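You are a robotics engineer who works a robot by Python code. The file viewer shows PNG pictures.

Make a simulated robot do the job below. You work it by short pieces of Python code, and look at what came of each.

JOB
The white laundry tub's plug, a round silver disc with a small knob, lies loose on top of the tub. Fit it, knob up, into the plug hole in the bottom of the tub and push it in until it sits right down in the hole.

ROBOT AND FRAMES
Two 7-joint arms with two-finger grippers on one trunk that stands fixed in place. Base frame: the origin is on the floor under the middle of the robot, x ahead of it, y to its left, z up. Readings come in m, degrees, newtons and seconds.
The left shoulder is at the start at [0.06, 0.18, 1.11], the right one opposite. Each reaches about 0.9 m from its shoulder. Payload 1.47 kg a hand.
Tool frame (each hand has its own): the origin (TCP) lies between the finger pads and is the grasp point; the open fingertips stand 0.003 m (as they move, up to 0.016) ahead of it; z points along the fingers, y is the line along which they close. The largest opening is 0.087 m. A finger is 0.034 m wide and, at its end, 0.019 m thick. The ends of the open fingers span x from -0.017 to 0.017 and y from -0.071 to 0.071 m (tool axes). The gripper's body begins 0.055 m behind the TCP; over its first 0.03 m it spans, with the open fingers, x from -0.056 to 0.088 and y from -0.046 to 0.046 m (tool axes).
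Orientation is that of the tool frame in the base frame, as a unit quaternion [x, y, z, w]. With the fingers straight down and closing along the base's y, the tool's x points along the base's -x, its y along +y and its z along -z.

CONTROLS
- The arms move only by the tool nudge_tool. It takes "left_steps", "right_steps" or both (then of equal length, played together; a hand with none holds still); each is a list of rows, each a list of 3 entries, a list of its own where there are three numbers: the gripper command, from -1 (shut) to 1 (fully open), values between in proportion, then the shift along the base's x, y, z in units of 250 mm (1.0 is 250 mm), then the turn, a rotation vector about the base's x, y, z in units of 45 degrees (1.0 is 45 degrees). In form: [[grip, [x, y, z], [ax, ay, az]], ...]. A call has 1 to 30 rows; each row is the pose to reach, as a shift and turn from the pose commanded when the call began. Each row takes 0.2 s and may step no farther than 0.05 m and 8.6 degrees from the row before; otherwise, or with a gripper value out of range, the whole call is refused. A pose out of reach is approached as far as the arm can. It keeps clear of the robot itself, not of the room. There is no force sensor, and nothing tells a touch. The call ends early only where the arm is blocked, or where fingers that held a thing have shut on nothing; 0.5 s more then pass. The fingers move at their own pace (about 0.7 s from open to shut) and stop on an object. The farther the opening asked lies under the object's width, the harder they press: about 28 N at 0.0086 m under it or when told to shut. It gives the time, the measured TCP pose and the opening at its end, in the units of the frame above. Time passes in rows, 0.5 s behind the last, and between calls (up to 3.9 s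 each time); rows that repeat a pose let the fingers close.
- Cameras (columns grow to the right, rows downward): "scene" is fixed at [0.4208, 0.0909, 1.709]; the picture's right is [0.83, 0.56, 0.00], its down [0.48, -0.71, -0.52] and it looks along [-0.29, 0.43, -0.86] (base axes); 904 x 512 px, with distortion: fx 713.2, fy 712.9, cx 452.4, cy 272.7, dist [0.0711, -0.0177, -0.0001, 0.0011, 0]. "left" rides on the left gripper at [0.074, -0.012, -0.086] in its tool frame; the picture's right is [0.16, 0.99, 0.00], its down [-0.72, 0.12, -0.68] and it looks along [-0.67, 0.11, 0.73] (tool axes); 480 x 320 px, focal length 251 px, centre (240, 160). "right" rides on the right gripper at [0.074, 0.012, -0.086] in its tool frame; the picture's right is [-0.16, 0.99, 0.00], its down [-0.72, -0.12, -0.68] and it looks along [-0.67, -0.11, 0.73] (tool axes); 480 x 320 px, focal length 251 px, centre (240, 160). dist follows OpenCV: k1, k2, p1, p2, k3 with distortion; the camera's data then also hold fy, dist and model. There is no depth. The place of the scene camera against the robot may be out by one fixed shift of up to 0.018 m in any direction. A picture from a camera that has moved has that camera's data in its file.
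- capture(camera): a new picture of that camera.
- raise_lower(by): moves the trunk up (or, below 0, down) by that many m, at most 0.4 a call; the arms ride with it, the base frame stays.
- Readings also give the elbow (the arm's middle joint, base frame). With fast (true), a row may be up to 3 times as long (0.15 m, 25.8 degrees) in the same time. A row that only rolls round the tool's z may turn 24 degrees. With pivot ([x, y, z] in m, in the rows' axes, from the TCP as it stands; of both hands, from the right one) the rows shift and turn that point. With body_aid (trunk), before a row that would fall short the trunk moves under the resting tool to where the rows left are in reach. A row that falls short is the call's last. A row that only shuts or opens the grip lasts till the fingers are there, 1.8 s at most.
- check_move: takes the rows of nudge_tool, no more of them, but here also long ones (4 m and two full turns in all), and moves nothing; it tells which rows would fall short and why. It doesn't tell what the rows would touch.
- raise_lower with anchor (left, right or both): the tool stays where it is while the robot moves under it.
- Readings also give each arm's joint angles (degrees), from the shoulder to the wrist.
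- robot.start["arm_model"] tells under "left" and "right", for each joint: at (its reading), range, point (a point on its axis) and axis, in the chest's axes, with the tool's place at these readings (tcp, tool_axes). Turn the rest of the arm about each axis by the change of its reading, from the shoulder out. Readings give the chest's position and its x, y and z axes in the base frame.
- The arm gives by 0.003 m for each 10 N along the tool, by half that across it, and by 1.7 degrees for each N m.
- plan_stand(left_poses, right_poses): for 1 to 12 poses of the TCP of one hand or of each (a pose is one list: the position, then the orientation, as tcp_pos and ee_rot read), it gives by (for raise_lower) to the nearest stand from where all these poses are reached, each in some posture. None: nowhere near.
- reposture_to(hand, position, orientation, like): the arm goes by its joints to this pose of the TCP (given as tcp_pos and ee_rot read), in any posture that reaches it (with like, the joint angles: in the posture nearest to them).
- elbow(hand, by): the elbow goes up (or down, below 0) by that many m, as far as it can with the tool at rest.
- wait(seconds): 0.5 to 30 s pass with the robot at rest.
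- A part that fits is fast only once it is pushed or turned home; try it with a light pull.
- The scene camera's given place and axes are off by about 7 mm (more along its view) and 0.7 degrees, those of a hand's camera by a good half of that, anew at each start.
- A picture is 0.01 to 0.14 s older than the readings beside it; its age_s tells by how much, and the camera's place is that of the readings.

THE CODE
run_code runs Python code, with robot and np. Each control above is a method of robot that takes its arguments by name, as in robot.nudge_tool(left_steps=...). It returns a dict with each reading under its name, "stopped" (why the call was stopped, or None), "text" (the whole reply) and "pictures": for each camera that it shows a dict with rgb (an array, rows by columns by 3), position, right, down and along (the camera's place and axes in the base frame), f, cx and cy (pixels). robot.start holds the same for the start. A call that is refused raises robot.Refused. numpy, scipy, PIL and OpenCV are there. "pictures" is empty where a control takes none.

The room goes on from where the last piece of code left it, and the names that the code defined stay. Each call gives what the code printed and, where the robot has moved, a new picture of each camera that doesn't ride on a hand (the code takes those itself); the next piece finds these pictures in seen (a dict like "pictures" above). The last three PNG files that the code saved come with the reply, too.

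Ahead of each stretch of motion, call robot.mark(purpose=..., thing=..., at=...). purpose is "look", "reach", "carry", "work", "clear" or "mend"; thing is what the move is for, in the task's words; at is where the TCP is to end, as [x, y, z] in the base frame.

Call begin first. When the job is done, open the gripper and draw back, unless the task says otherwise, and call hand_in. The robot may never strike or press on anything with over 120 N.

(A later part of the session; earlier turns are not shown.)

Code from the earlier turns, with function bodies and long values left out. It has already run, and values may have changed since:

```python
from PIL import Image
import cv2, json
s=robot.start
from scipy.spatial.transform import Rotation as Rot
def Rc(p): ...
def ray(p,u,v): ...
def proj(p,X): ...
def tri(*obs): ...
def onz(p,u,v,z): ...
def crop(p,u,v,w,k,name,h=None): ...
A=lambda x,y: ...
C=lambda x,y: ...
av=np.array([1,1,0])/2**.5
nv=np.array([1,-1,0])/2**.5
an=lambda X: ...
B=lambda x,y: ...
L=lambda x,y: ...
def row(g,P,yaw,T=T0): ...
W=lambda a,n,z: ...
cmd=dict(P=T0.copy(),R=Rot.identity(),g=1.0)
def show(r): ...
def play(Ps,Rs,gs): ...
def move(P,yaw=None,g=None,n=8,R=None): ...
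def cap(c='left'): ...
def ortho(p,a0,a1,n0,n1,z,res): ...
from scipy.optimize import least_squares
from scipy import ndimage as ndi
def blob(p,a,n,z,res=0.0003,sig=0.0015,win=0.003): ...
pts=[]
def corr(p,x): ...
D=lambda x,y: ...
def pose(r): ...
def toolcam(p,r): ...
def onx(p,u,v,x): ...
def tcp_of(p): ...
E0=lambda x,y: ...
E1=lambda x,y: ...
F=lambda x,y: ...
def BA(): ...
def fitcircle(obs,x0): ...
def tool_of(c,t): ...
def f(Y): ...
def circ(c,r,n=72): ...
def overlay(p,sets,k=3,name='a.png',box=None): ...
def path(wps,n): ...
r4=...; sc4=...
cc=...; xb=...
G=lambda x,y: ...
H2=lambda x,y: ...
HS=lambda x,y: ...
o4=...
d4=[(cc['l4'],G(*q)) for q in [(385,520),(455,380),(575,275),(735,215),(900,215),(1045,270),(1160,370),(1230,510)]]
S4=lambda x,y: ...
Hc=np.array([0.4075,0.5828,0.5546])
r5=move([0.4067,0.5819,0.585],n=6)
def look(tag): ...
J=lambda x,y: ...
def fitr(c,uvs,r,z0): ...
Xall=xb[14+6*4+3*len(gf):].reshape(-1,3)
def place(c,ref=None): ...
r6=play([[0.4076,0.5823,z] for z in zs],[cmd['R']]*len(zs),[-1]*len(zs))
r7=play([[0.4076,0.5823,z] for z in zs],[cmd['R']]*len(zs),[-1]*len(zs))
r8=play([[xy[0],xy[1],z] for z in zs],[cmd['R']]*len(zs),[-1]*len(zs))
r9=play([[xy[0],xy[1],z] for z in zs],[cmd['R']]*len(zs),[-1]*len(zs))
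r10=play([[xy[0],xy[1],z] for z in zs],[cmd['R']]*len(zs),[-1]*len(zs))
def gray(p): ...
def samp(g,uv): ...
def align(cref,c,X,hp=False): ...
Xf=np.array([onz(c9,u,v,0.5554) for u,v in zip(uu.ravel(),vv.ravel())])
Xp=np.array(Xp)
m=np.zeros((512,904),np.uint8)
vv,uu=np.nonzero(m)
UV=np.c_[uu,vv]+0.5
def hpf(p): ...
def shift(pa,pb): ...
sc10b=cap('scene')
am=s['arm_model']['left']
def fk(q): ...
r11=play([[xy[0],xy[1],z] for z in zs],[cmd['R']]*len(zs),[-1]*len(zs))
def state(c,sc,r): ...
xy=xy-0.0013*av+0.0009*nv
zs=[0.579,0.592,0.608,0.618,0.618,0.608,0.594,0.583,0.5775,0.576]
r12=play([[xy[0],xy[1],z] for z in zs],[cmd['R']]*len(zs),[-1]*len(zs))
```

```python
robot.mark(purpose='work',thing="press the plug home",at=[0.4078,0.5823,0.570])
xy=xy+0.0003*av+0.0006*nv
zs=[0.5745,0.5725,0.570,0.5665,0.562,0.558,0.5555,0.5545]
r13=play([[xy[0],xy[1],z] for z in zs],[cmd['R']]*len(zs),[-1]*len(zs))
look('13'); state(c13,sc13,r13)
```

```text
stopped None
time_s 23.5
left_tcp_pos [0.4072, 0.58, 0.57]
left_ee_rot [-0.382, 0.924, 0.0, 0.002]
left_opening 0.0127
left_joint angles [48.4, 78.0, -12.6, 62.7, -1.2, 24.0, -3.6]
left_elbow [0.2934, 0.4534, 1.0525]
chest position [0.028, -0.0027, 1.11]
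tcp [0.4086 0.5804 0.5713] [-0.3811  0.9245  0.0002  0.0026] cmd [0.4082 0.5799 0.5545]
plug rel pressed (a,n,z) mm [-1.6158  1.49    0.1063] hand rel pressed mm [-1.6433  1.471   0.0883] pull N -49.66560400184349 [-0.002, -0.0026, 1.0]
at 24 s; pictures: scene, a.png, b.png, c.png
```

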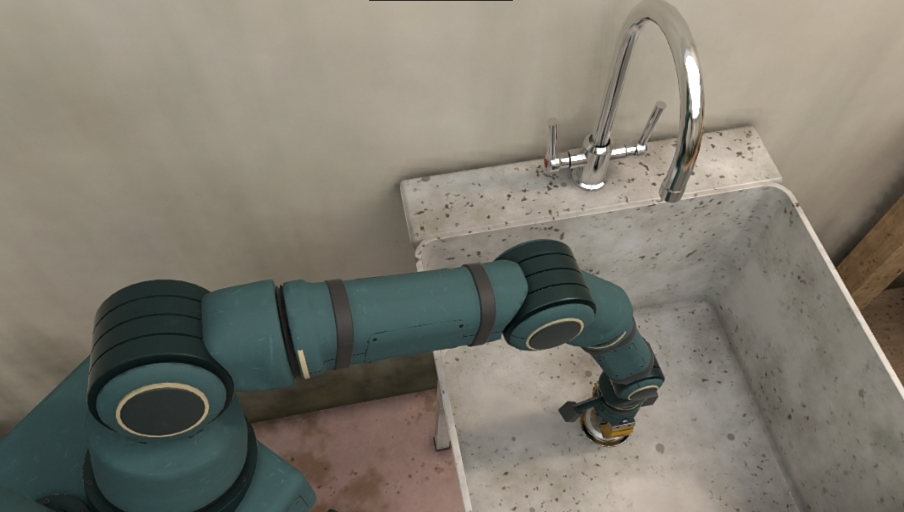

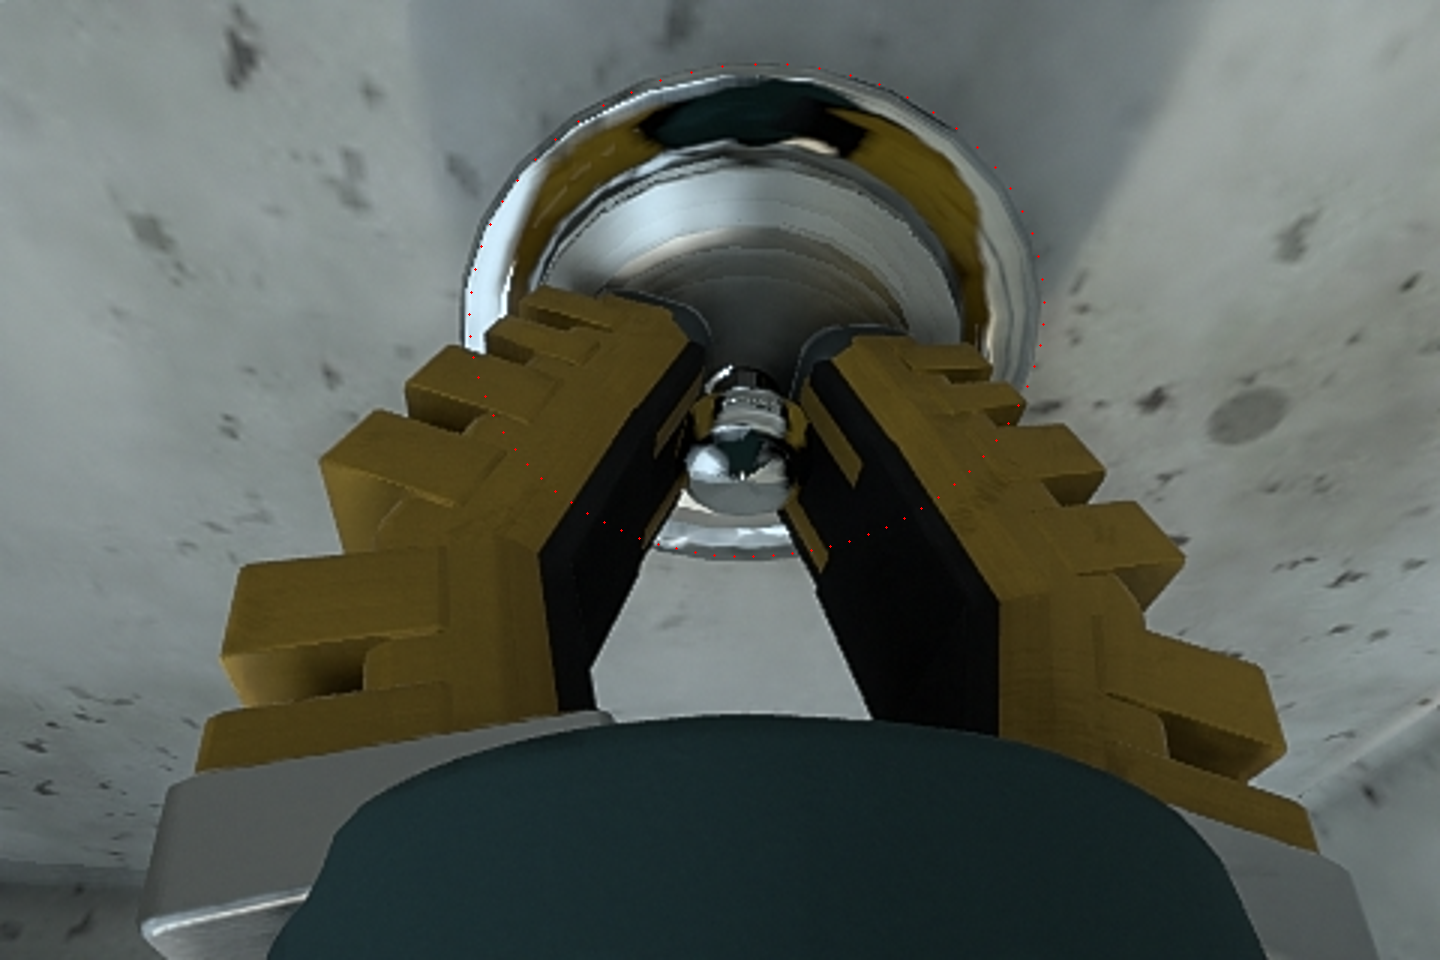

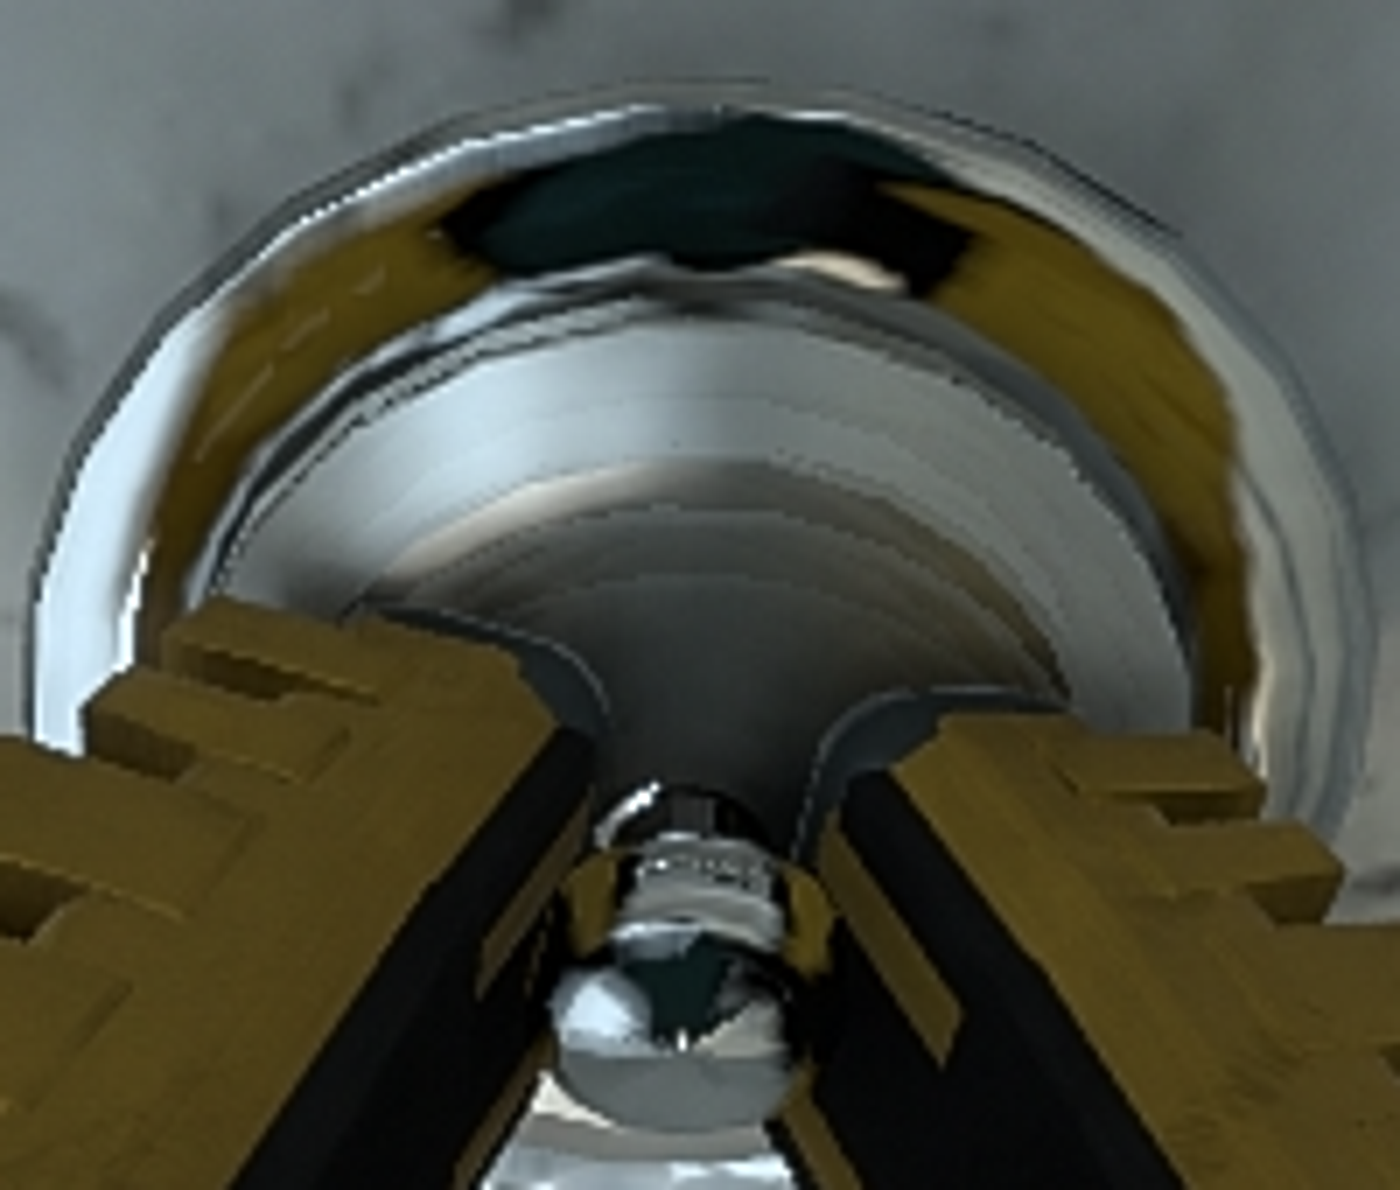

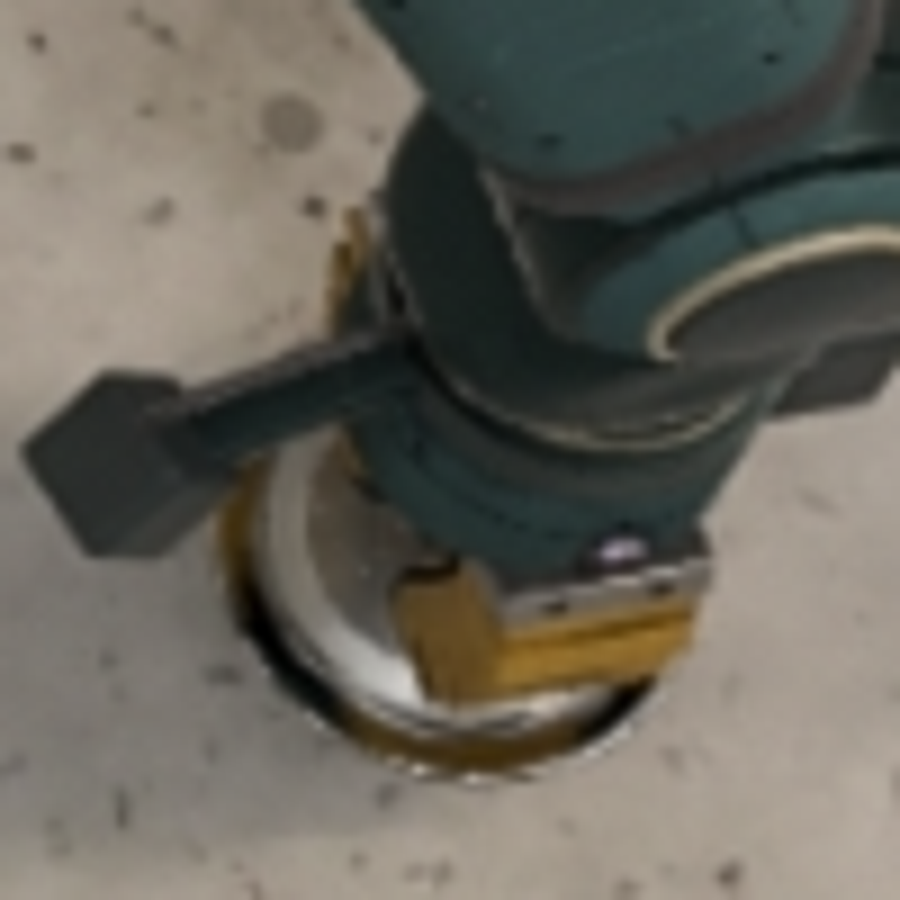

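```python
ha=an(Hc); ims=[]
zf=xb[13]
def edgefit(c,r0,sign,w=0.003,ang=None):
    g=c['rgb'].astype(float).mean(2); P=[]
    for th in np.radians(np.arange(0,360,5) if ang is None else ang):
        rr=np.arange(r0-w,r0+w,0.0001); dirv=np.array([np.cos(th),np.sin(th),0])
        X=np.array([Hc[0],Hc[1],zf])+rr[:,None]*dirv
        v=ndi.gaussian_filter1d(samp(g,proj(c,X)),4,order=1)*sign
        P.append(rr[v.argmax()]*dirv[:2])
    P=np.array(P)*1000
    so=least_squares(lambda x:np.linalg.norm(P-x[:2],axis=1)-x[2],[0,0,r0*1000],loss='cauchy',f_scale=0.3); return so.x
for k in ['s','l0','l1','l2']:
    c=cc[k]; v=(Hc-c['position']); 
    print(k,'shift per mm depth',v[:2]/v[2],'centre disc',edgefit(c,0.0207,-1),'dark',edgefit(c,0.0304,1))
    ims.append(ortho(c,ha[0]-0.055,ha[0]+0.0549,ha[1]-0.055,ha[1]+0.0549,zf,0.0002))
print('l4 dark',fitr(cc['l4'],[uv for _,uv in d4],0.0304,0.555),fitr(cc['l4'],[uv for _,uv in o4],0.0456,0.555))
ims.append(ortho(cc['l4'],ha[0]-0.055,ha[0]+0.0549,ha[1]-0.055,ha[1]+0.0549,zf,0.0002)); ims.append(ortho(c13,ha[0]-0.055,ha[0]+0.0549,ha[1]-0.055,ha[1]+0.0549,zf,0.0002))
for im in ims:
    for r_ in (0.0207,0.0304,0.0456):
        for th in np.radians(np.arange(0,360,10)): cv2.circle(im,(int(round(275+r_/0.0002*np.cos(th))),int(round(275+r_/0.0002*np.sin(th)))),1,(255,0,0),-1)
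Image.fromarray(np.vstack([np.hstack(ims[:3]),np.hstack(ims[3:])])).save('a.png')
print([ (round(float(np.linalg.norm(X[:2]-Hc[:2])),3),round(float(X[2]),4)) for X,(t_,o) in zip(Xall,pts) if t_=='floor'])
```

```text
s shift per mm depth [ 0.008  -0.4196] centre disc [-0.0184  0.9375 20.4323] dark [-0.2162  0.3829 30.4942]
l0 shift per mm depth [-0.6467 -0.0233] centre disc [ 1.8733 -0.2759 20.6426] dark [ 0.7389 -0.4204 30.2485]
l1 shift per mm depth [-0.7975 -0.0844] centre disc [ 2.0307 -0.7209 20.461 ] dark [ 0.8065 -0.6988 30.3694]
l2 shift per mm depth [-0.8801 -0.1002] centre disc [ 2.0191  0.1597 20.4093] dark [ 0.3932  0.0512 30.304 ]
l4 dark (array([0.4074, 0.5824, 0.5538]), 0.06) (array([0.4075, 0.5828, 0.5547]), 0.14)
[(0.094, 0.5548), (0.201, 0.5545), (0.085, 0.5545), (0.159, 0.5543), (0.093, 0.5545), (0.192, 0.5544), (0.106, 0.5546), (0.159, 0.5548), (0.19, 0.5545), (0.234, 0.5531), (0.252, 0.5545), (0.201, 0.5544), (0.163, 0.5544), (0.085, 0.5545), (0.068, 0.5544), (0.093, 0.5544), (0.126, 0.5545), (0.12, 0.553), (0.145, 0.5545), (0.08, 0.5544), (0.089, 0.5545), (0.16, 0.5546), (0.15, 0.5546), (0.069, 0.5546), (0.075, 0.5544), (0.139, 0.5548)]
at 24 s; pictures: a.png
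```

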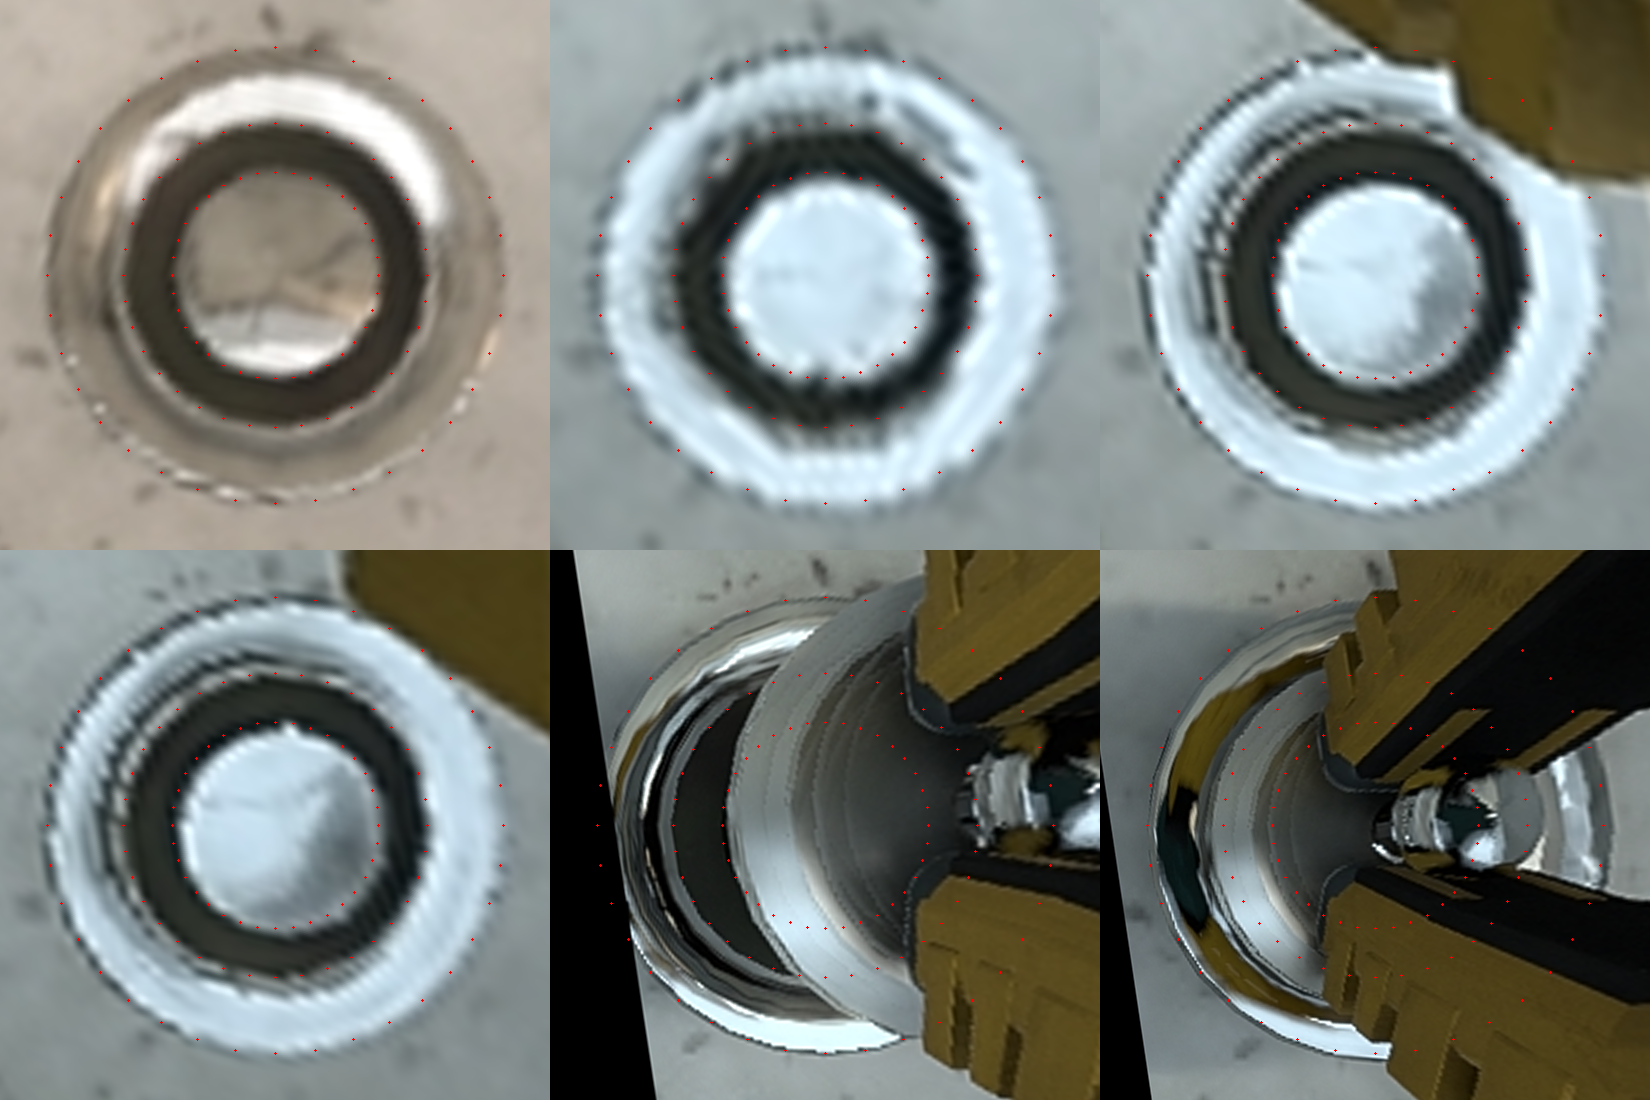

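```python
robot.mark(purpose='work',thing="try the plug with a light pull",at=[0.4078,0.5815,0.5745])
zs=[0.559,0.565,0.570,0.5725,0.5735]
r14=play([[xy[0],xy[1],z] for z in zs],[cmd['R']]*len(zs),[-1]*len(zs))
look('14'); state(c14,sc14,r14)
```

```text
stopped None
time_s 24.7
left_tcp_pos [0.4074, 0.5794, 0.5736]
left_ee_rot [-0.382, 0.924, -0.002, 0.002]
left_opening 0.0113
left_joint angles [48.2, 76.7, -12.6, 64.9, -1.1, 23.1, -3.6]
left_elbow [0.2947, 0.4507, 1.0578]
chest position [0.0304, -0.0007, 1.1096]
tcp [0.4064 0.5804 0.574 ] [-0.3828  0.9238 -0.0004  0.0017] cmd [0.4082 0.5799 0.5735]
plug rel pressed (a,n,z) mm [-2.8999  1.5642  2.6551] hand rel pressed mm [-2.78    1.4884  3.4787] pull N 2.088295976258179 [0.0, 0.0, 1.0]
at 25 s; pictures: scene, a.png, b.png, c.png
```

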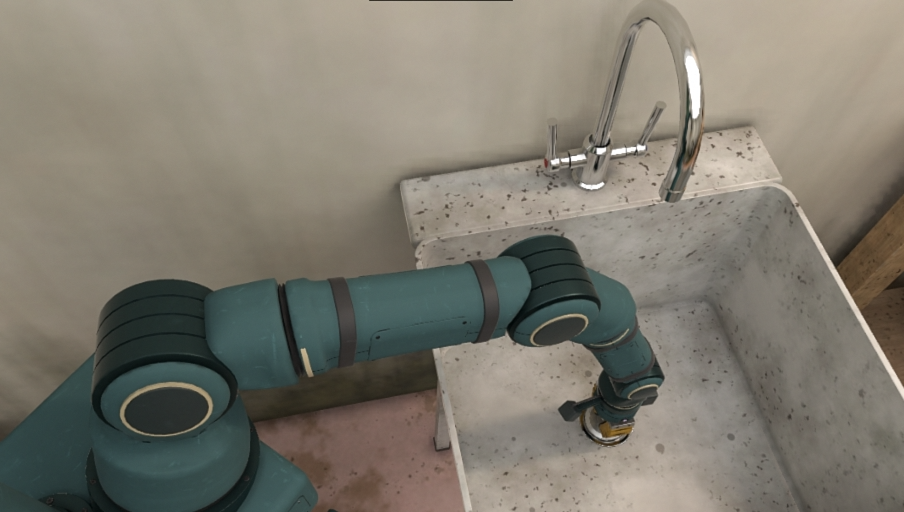

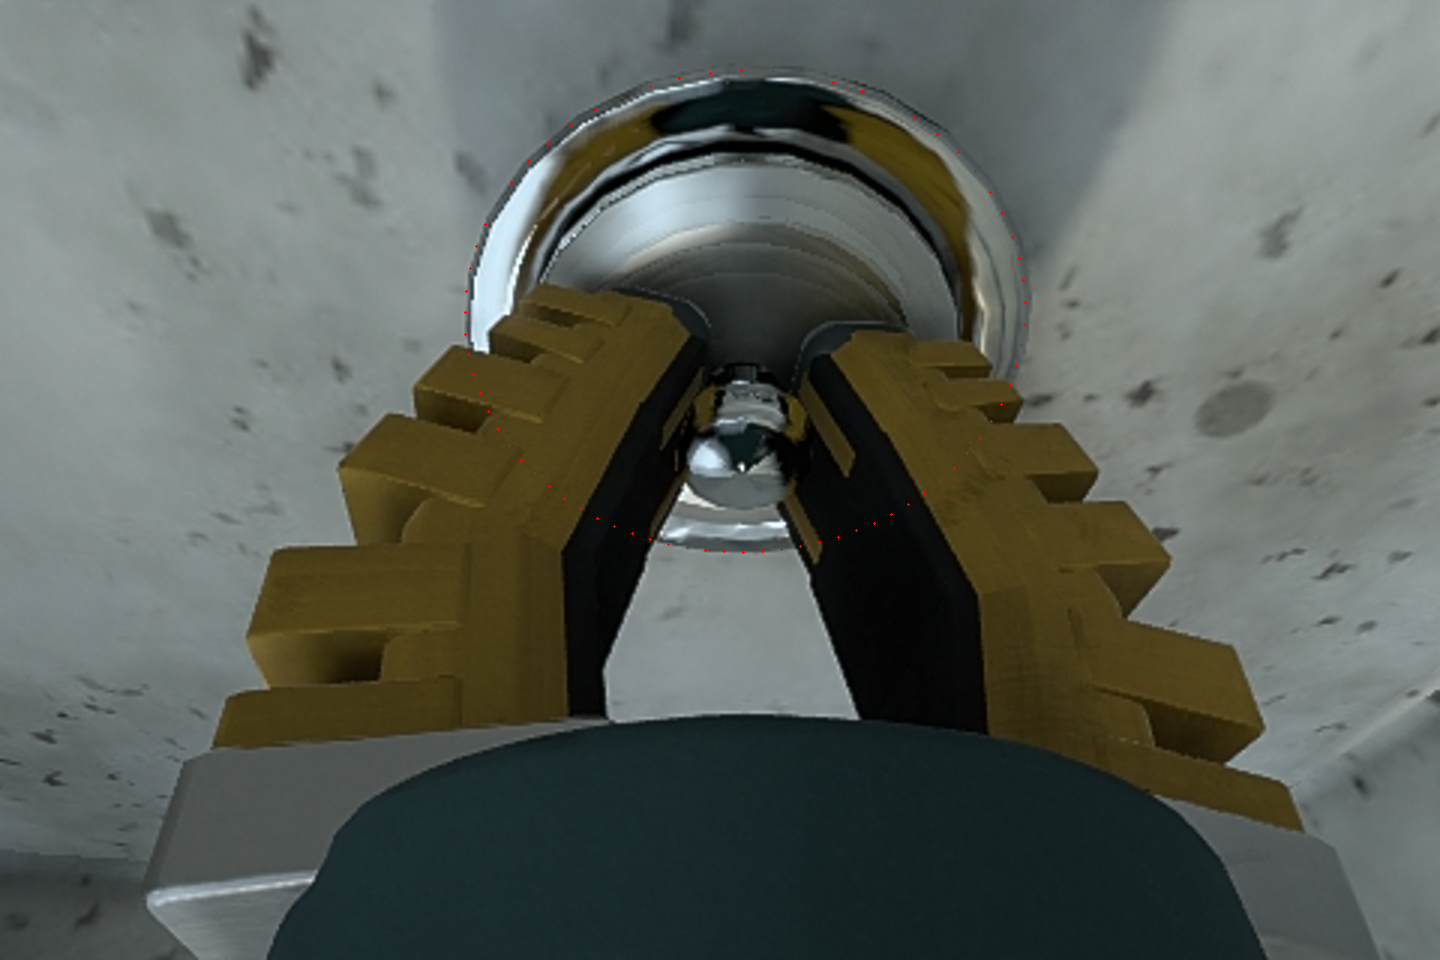

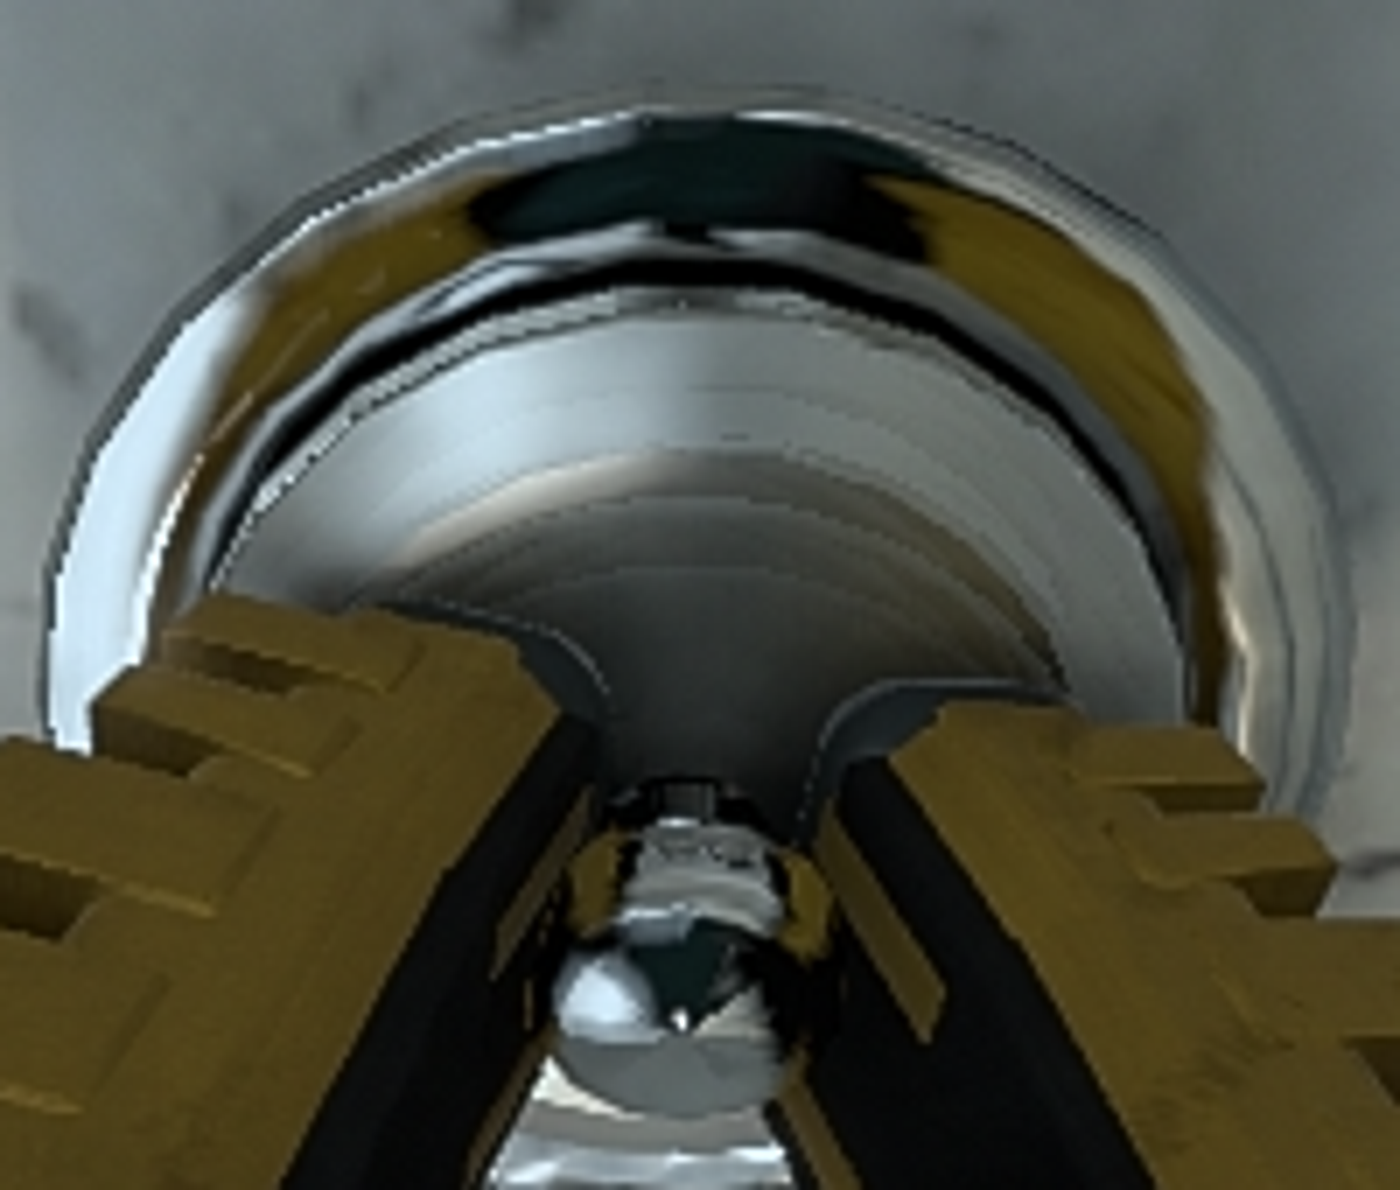

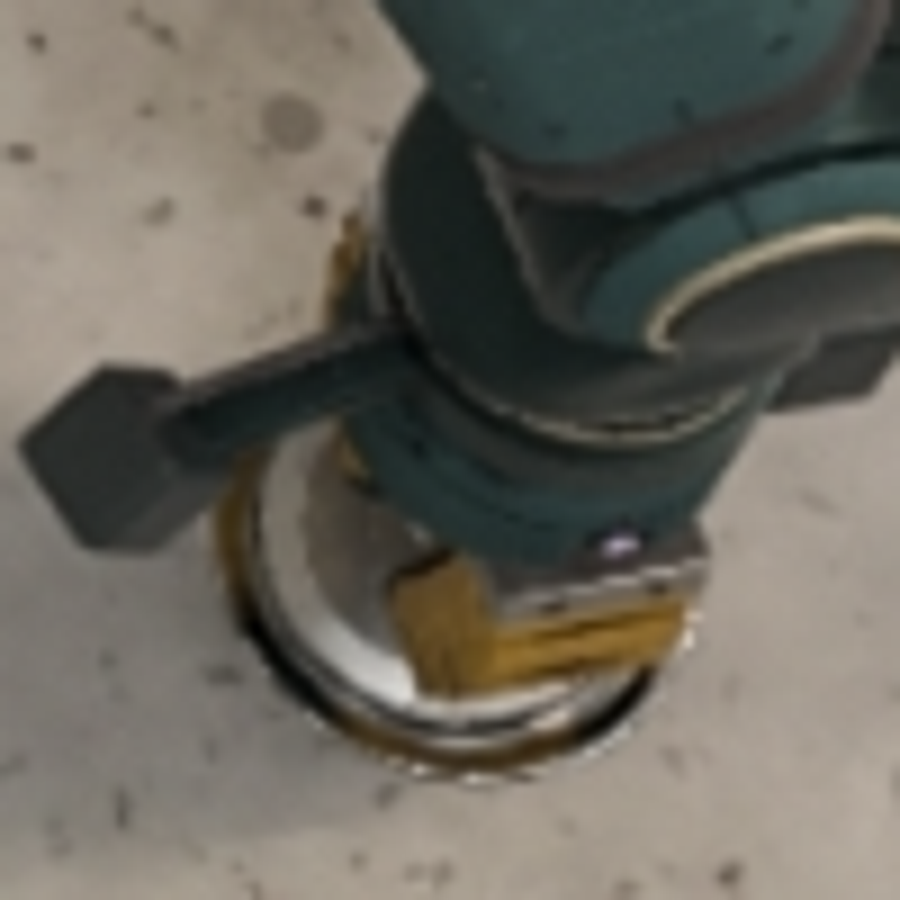

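```python
for i in range(4):
    q=cap('scene'); print([np.round(shift(ref,q)[0][0]/0.05,1) for ref in (sc7,sc11,sc12)])
for nm,r in [(5,r5),(6,r6),(7,r7),(8,r8),(9,r9),(10,r10),(11,r11),(12,r12),(13,r13),(14,r14)]: print(nm,r['chest axes'],r['left_ee_rot'],r['left_opening'])
ims=[np.array(Image.fromarray(p['rgb']).crop((170,35,330,185)).resize((640,600),Image.BICUBIC)) for p in (p12,p13,p14)]
Image.fromarray(np.hstack(ims)).save('a.png')
```

```text
[np.float64(2.2), np.float64(2.5), np.float64(2.2)]
[np.float64(2.0), np.float64(2.4), np.float64(2.0)]
[np.float64(2.0), np.float64(2.4), np.float64(2.0)]
[np.float64(2.1), np.float64(2.5), np.float64(2.1)]
5 [[1.0, 0.0, 0.0], [0.0, 1.0, -0.0001], [0.0, 0.0001, 1.0]] [-0.382, 0.924, -0.002, 0.002] 0.0052
6 [[1.0, 0.0, 0.0007], [0.0, 1.0, 0.0012], [-0.0007, -0.0012, 1.0]] [-0.379, 0.925, -0.001, 0.004] 0.0115
7 [[1.0, 0.0, 0.0], [0.0, 1.0, 0.0], [0.0, 0.0, 1.0]] [-0.382, 0.924, -0.001, 0.001] 0.0055
8 [[1.0, 0.0, 0.0013], [0.0, 1.0, 0.0017], [-0.0013, -0.0017, 1.0]] [-0.381, 0.924, -0.001, 0.002] 0.0131
9 [[1.0, 0.0, 0.0017], [0.0, 1.0, 0.0025], [-0.0017, -0.0025, 1.0]] [-0.381, 0.924, 0.001, 0.003] 0.0139
10 [[1.0, 0.0, 0.0], [0.0, 1.0, 0.0], [0.0, 0.0, 1.0]] [-0.382, 0.924, -0.002, 0.002] 0.0101
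11 [[1.0, 0.0, 0.0], [0.0, 1.0, 0.0], [0.0, 0.0, 1.0]] [-0.382, 0.924, -0.002, 0.002] 0.0096
12 [[1.0, 0.0, 0.0], [0.0, 1.0, 0.0], [0.0, 0.0, 1.0]] [-0.382, 0.924, -0.002, 0.002] 0.0096
13 [[1.0, 0.0, 0.002], [0.0, 1.0, 0.0026], [-0.002, -0.0026, 1.0]] [-0.382, 0.924, 0.0, 0.002] 0.0127
14 [[1.0, 0.0, 0.0], [0.0, 1.0, 0.0], [0.0, 0.0, 1.0]] [-0.382, 0.924, -0.002, 0.002] 0.0113
at 25 s; pictures: a.png
```

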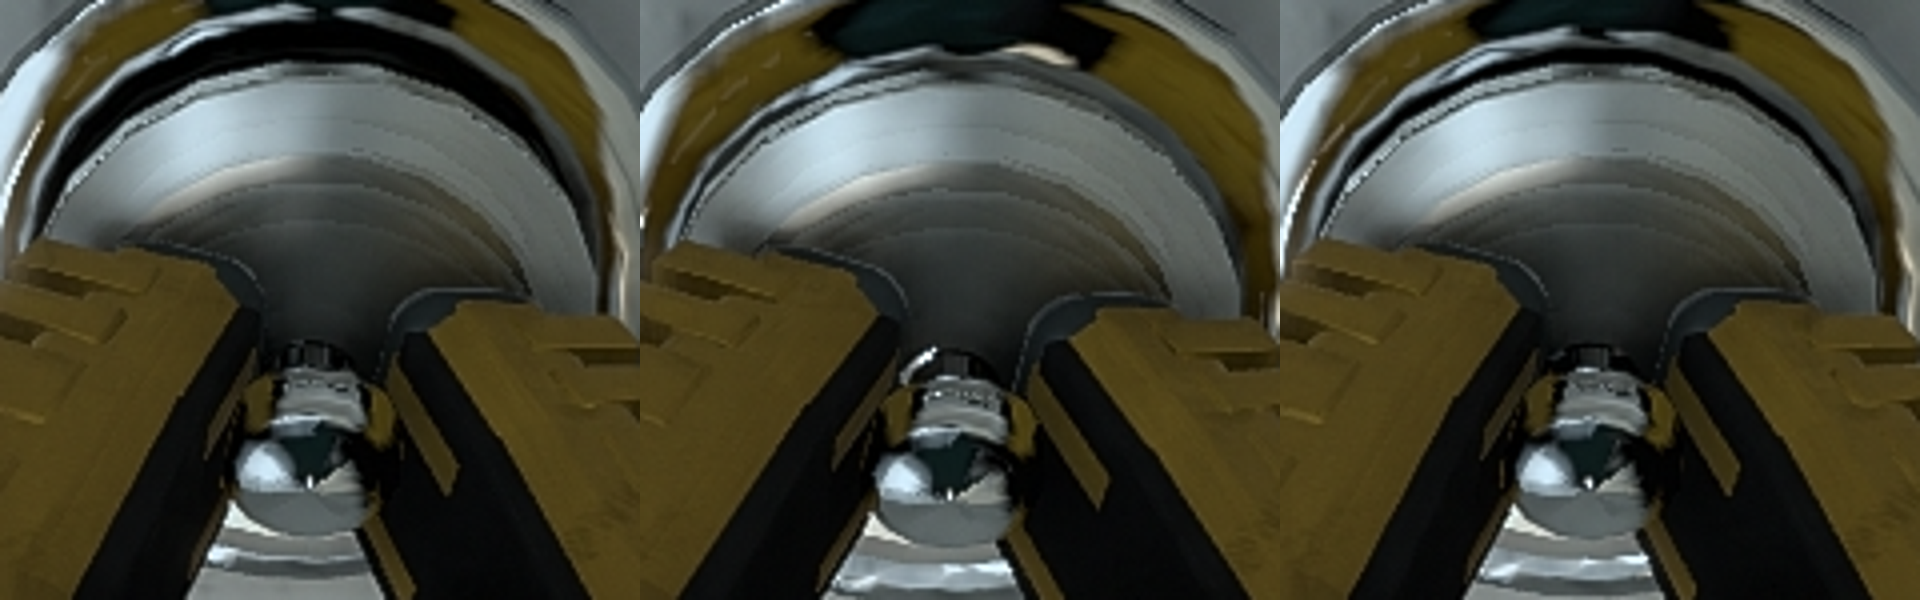

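```python
robot.mark(purpose='work',thing="lift the plug clear and press it home",at=[0.4078,0.5823,0.570])
xy=xy+0.0004*av-0.0003*nv
zs=[0.580,0.594,0.606,0.608,0.598,0.585,0.577,0.573,0.5695,0.564,0.558,0.5535,0.5515]
r15=play([[xy[0],xy[1],z] for z in zs],[cmd['R']]*len(zs),[-1]*len(zs))
look('15'); state(c15,sc15,r15)
```

```text
stopped None
time_s 27.6
left_tcp_pos [0.4097, 0.5812, 0.5705]
left_ee_rot [-0.382, 0.924, 0.0, 0.002]
left_opening 0.0122
left_joint angles [48.5, 78.3, -12.5, 62.2, -1.1, 24.3, -3.6]
left_elbow [0.2943, 0.4542, 1.0515]
chest position [0.0276, -0.0026, 1.1104]
tcp [0.4088 0.5814 0.5705] [-0.3814  0.9244 -0.0006  0.0027] cmd [0.4082 0.5804 0.5515]
plug rel pressed (a,n,z) mm [-0.4305  2.0588 -0.0501] hand rel pressed mm [-0.5312  2.0228 -0.2514] pull N -59.8795359578009 [-0.0022, -0.003, 1.0]
at 28 s; pictures: scene, a.png, b.png, c.png
```

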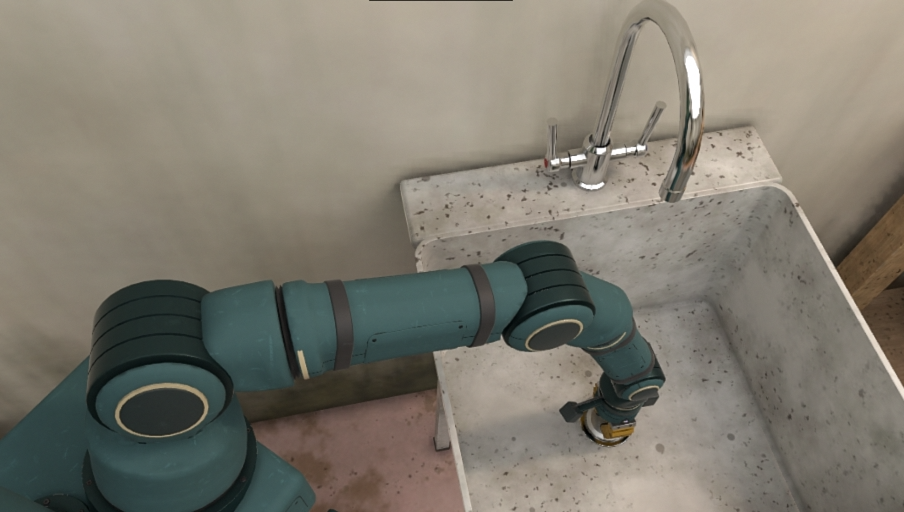

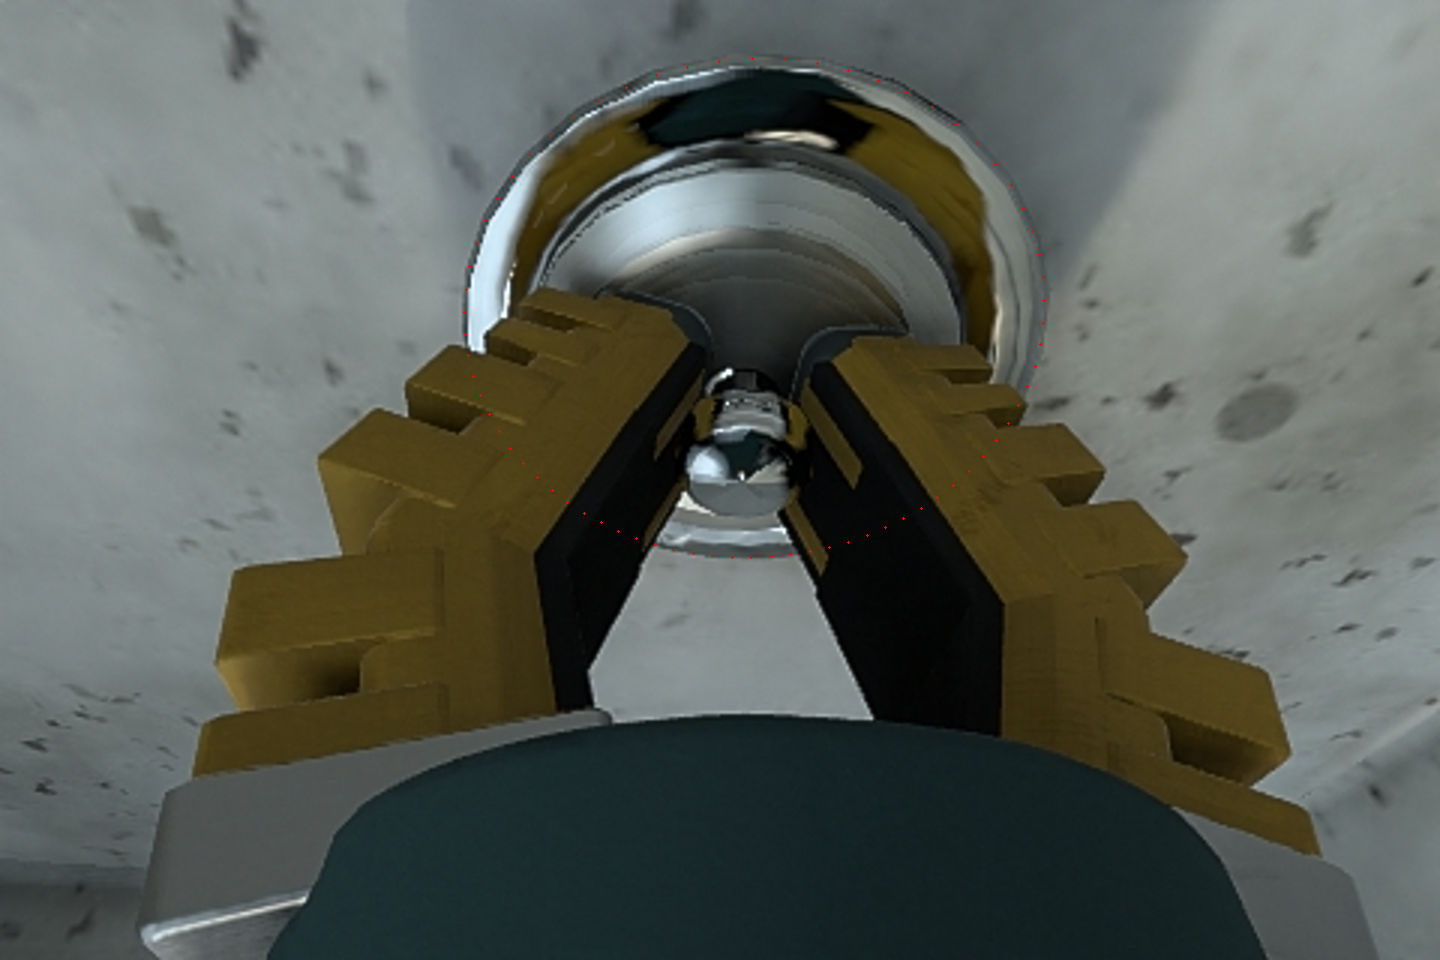

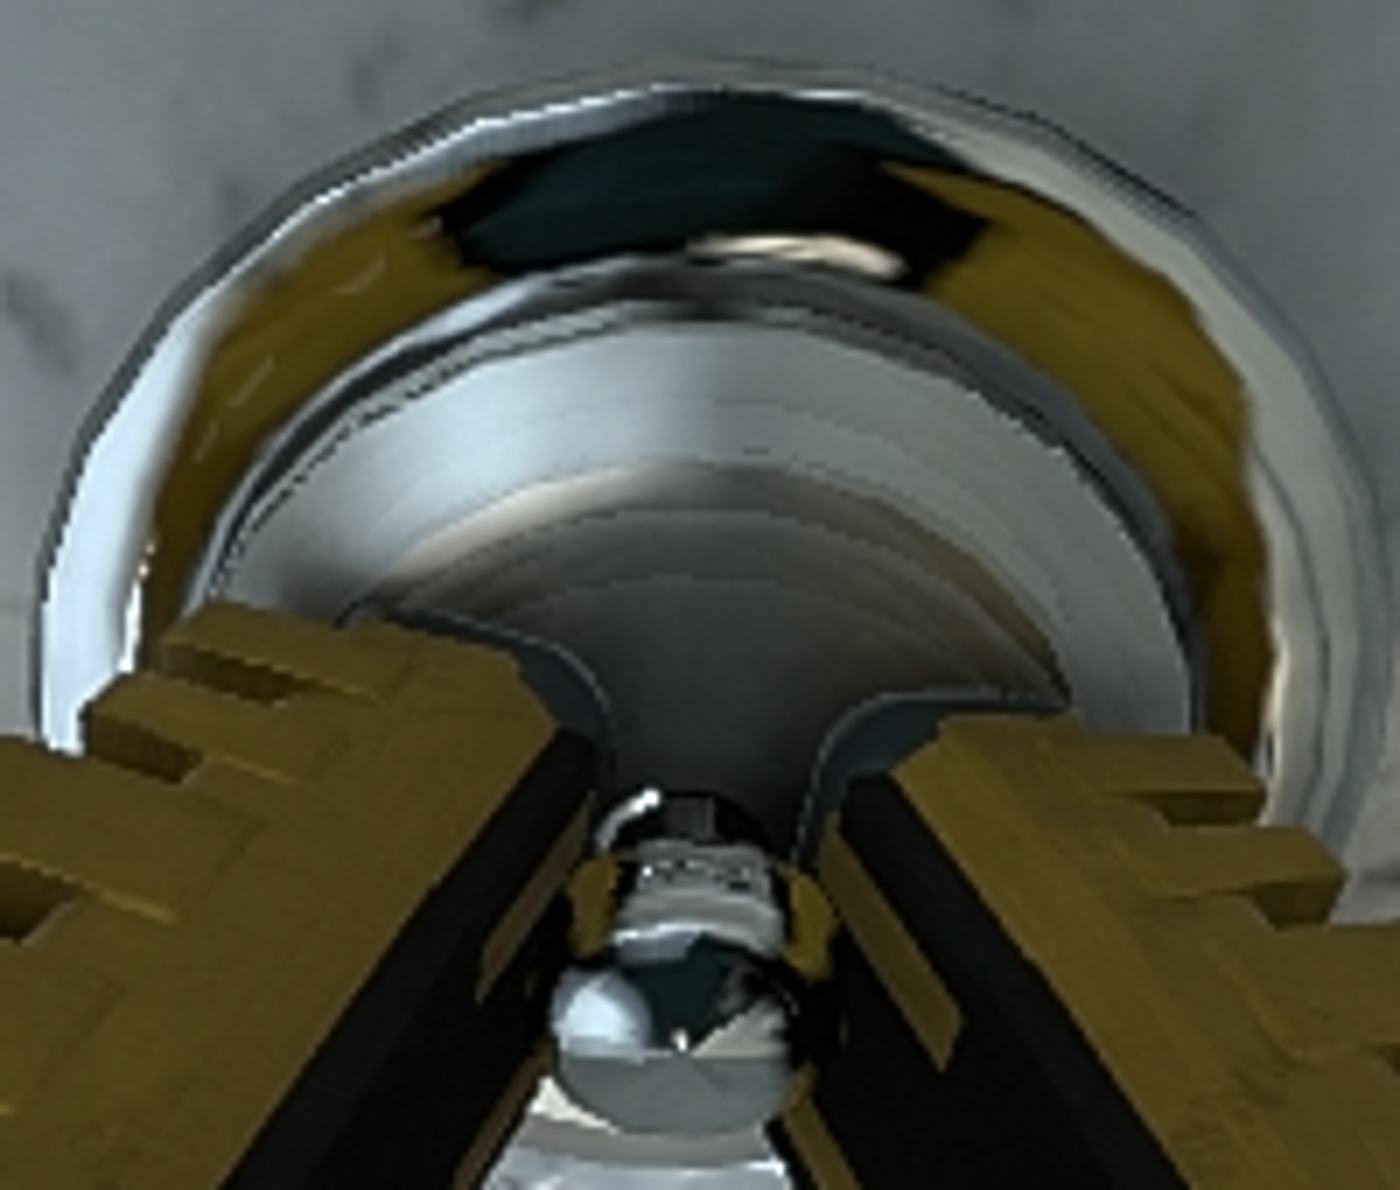

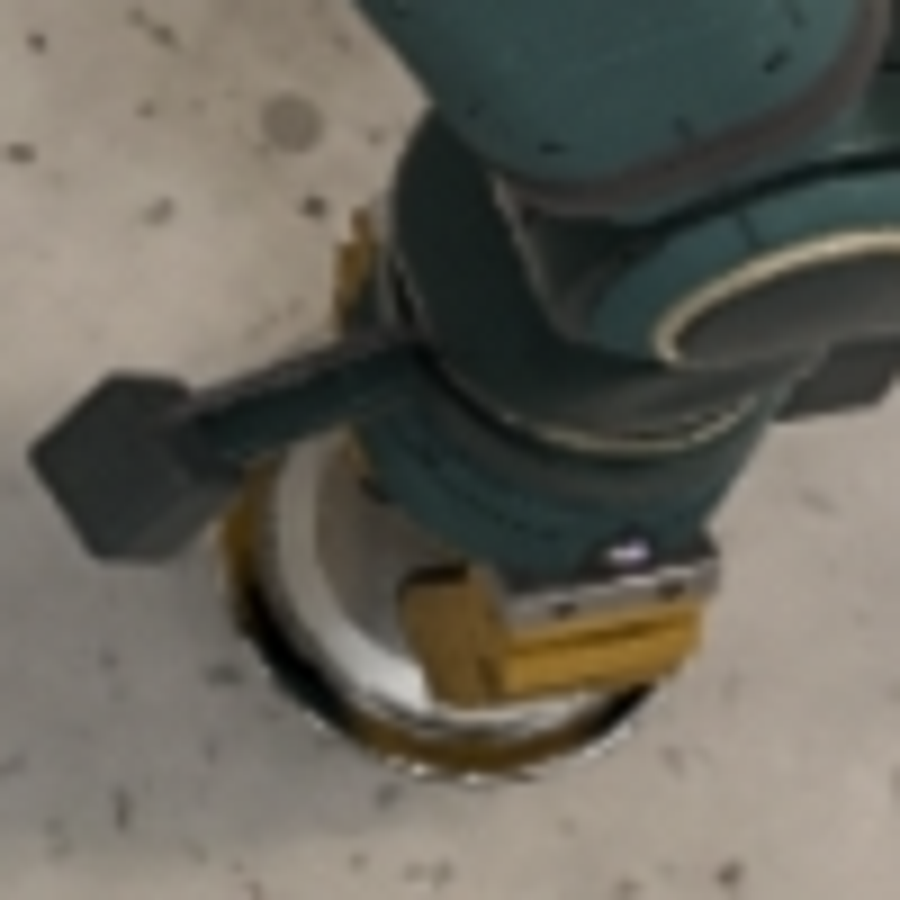

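```python
robot.mark(purpose='clear',thing="let go of the plug",at=[0.400,0.572,0.625])
Ps=[[xy[0],xy[1],z] for z in [0.559,0.566,0.5695,0.5695,0.573,0.583,0.598]]+[[0.405,0.577,0.613],[0.4015,0.5735,0.622],[0.400,0.572,0.625]]
gs=[-1,-1,-1,-0.15,0.1,0.5,1,1,1,1]
r16=play(Ps,[cmd['R']]*len(Ps),gs)
look('16')
```

```text
stopped None
time_s 30.2
left_tcp_pos [0.3987, 0.5721, 0.6265]
left_ee_rot [-0.383, 0.924, 0.001, 0.001]
left_opening 0.0873
left_joint angles [45.7, 67.6, -13.7, 77.0, -1.3, 20.3, -3.0]
left_elbow [0.2989, 0.4586, 1.1207]
chest position [0.03, -0.0006, 1.1106]
tcp [0.3984 0.5727 0.6265] [-0.3832  0.9237  0.0013  0.0003] cmd [0.4   0.572 0.625]
at 30 s; pictures: scene, a.png, b.png, c.png
```

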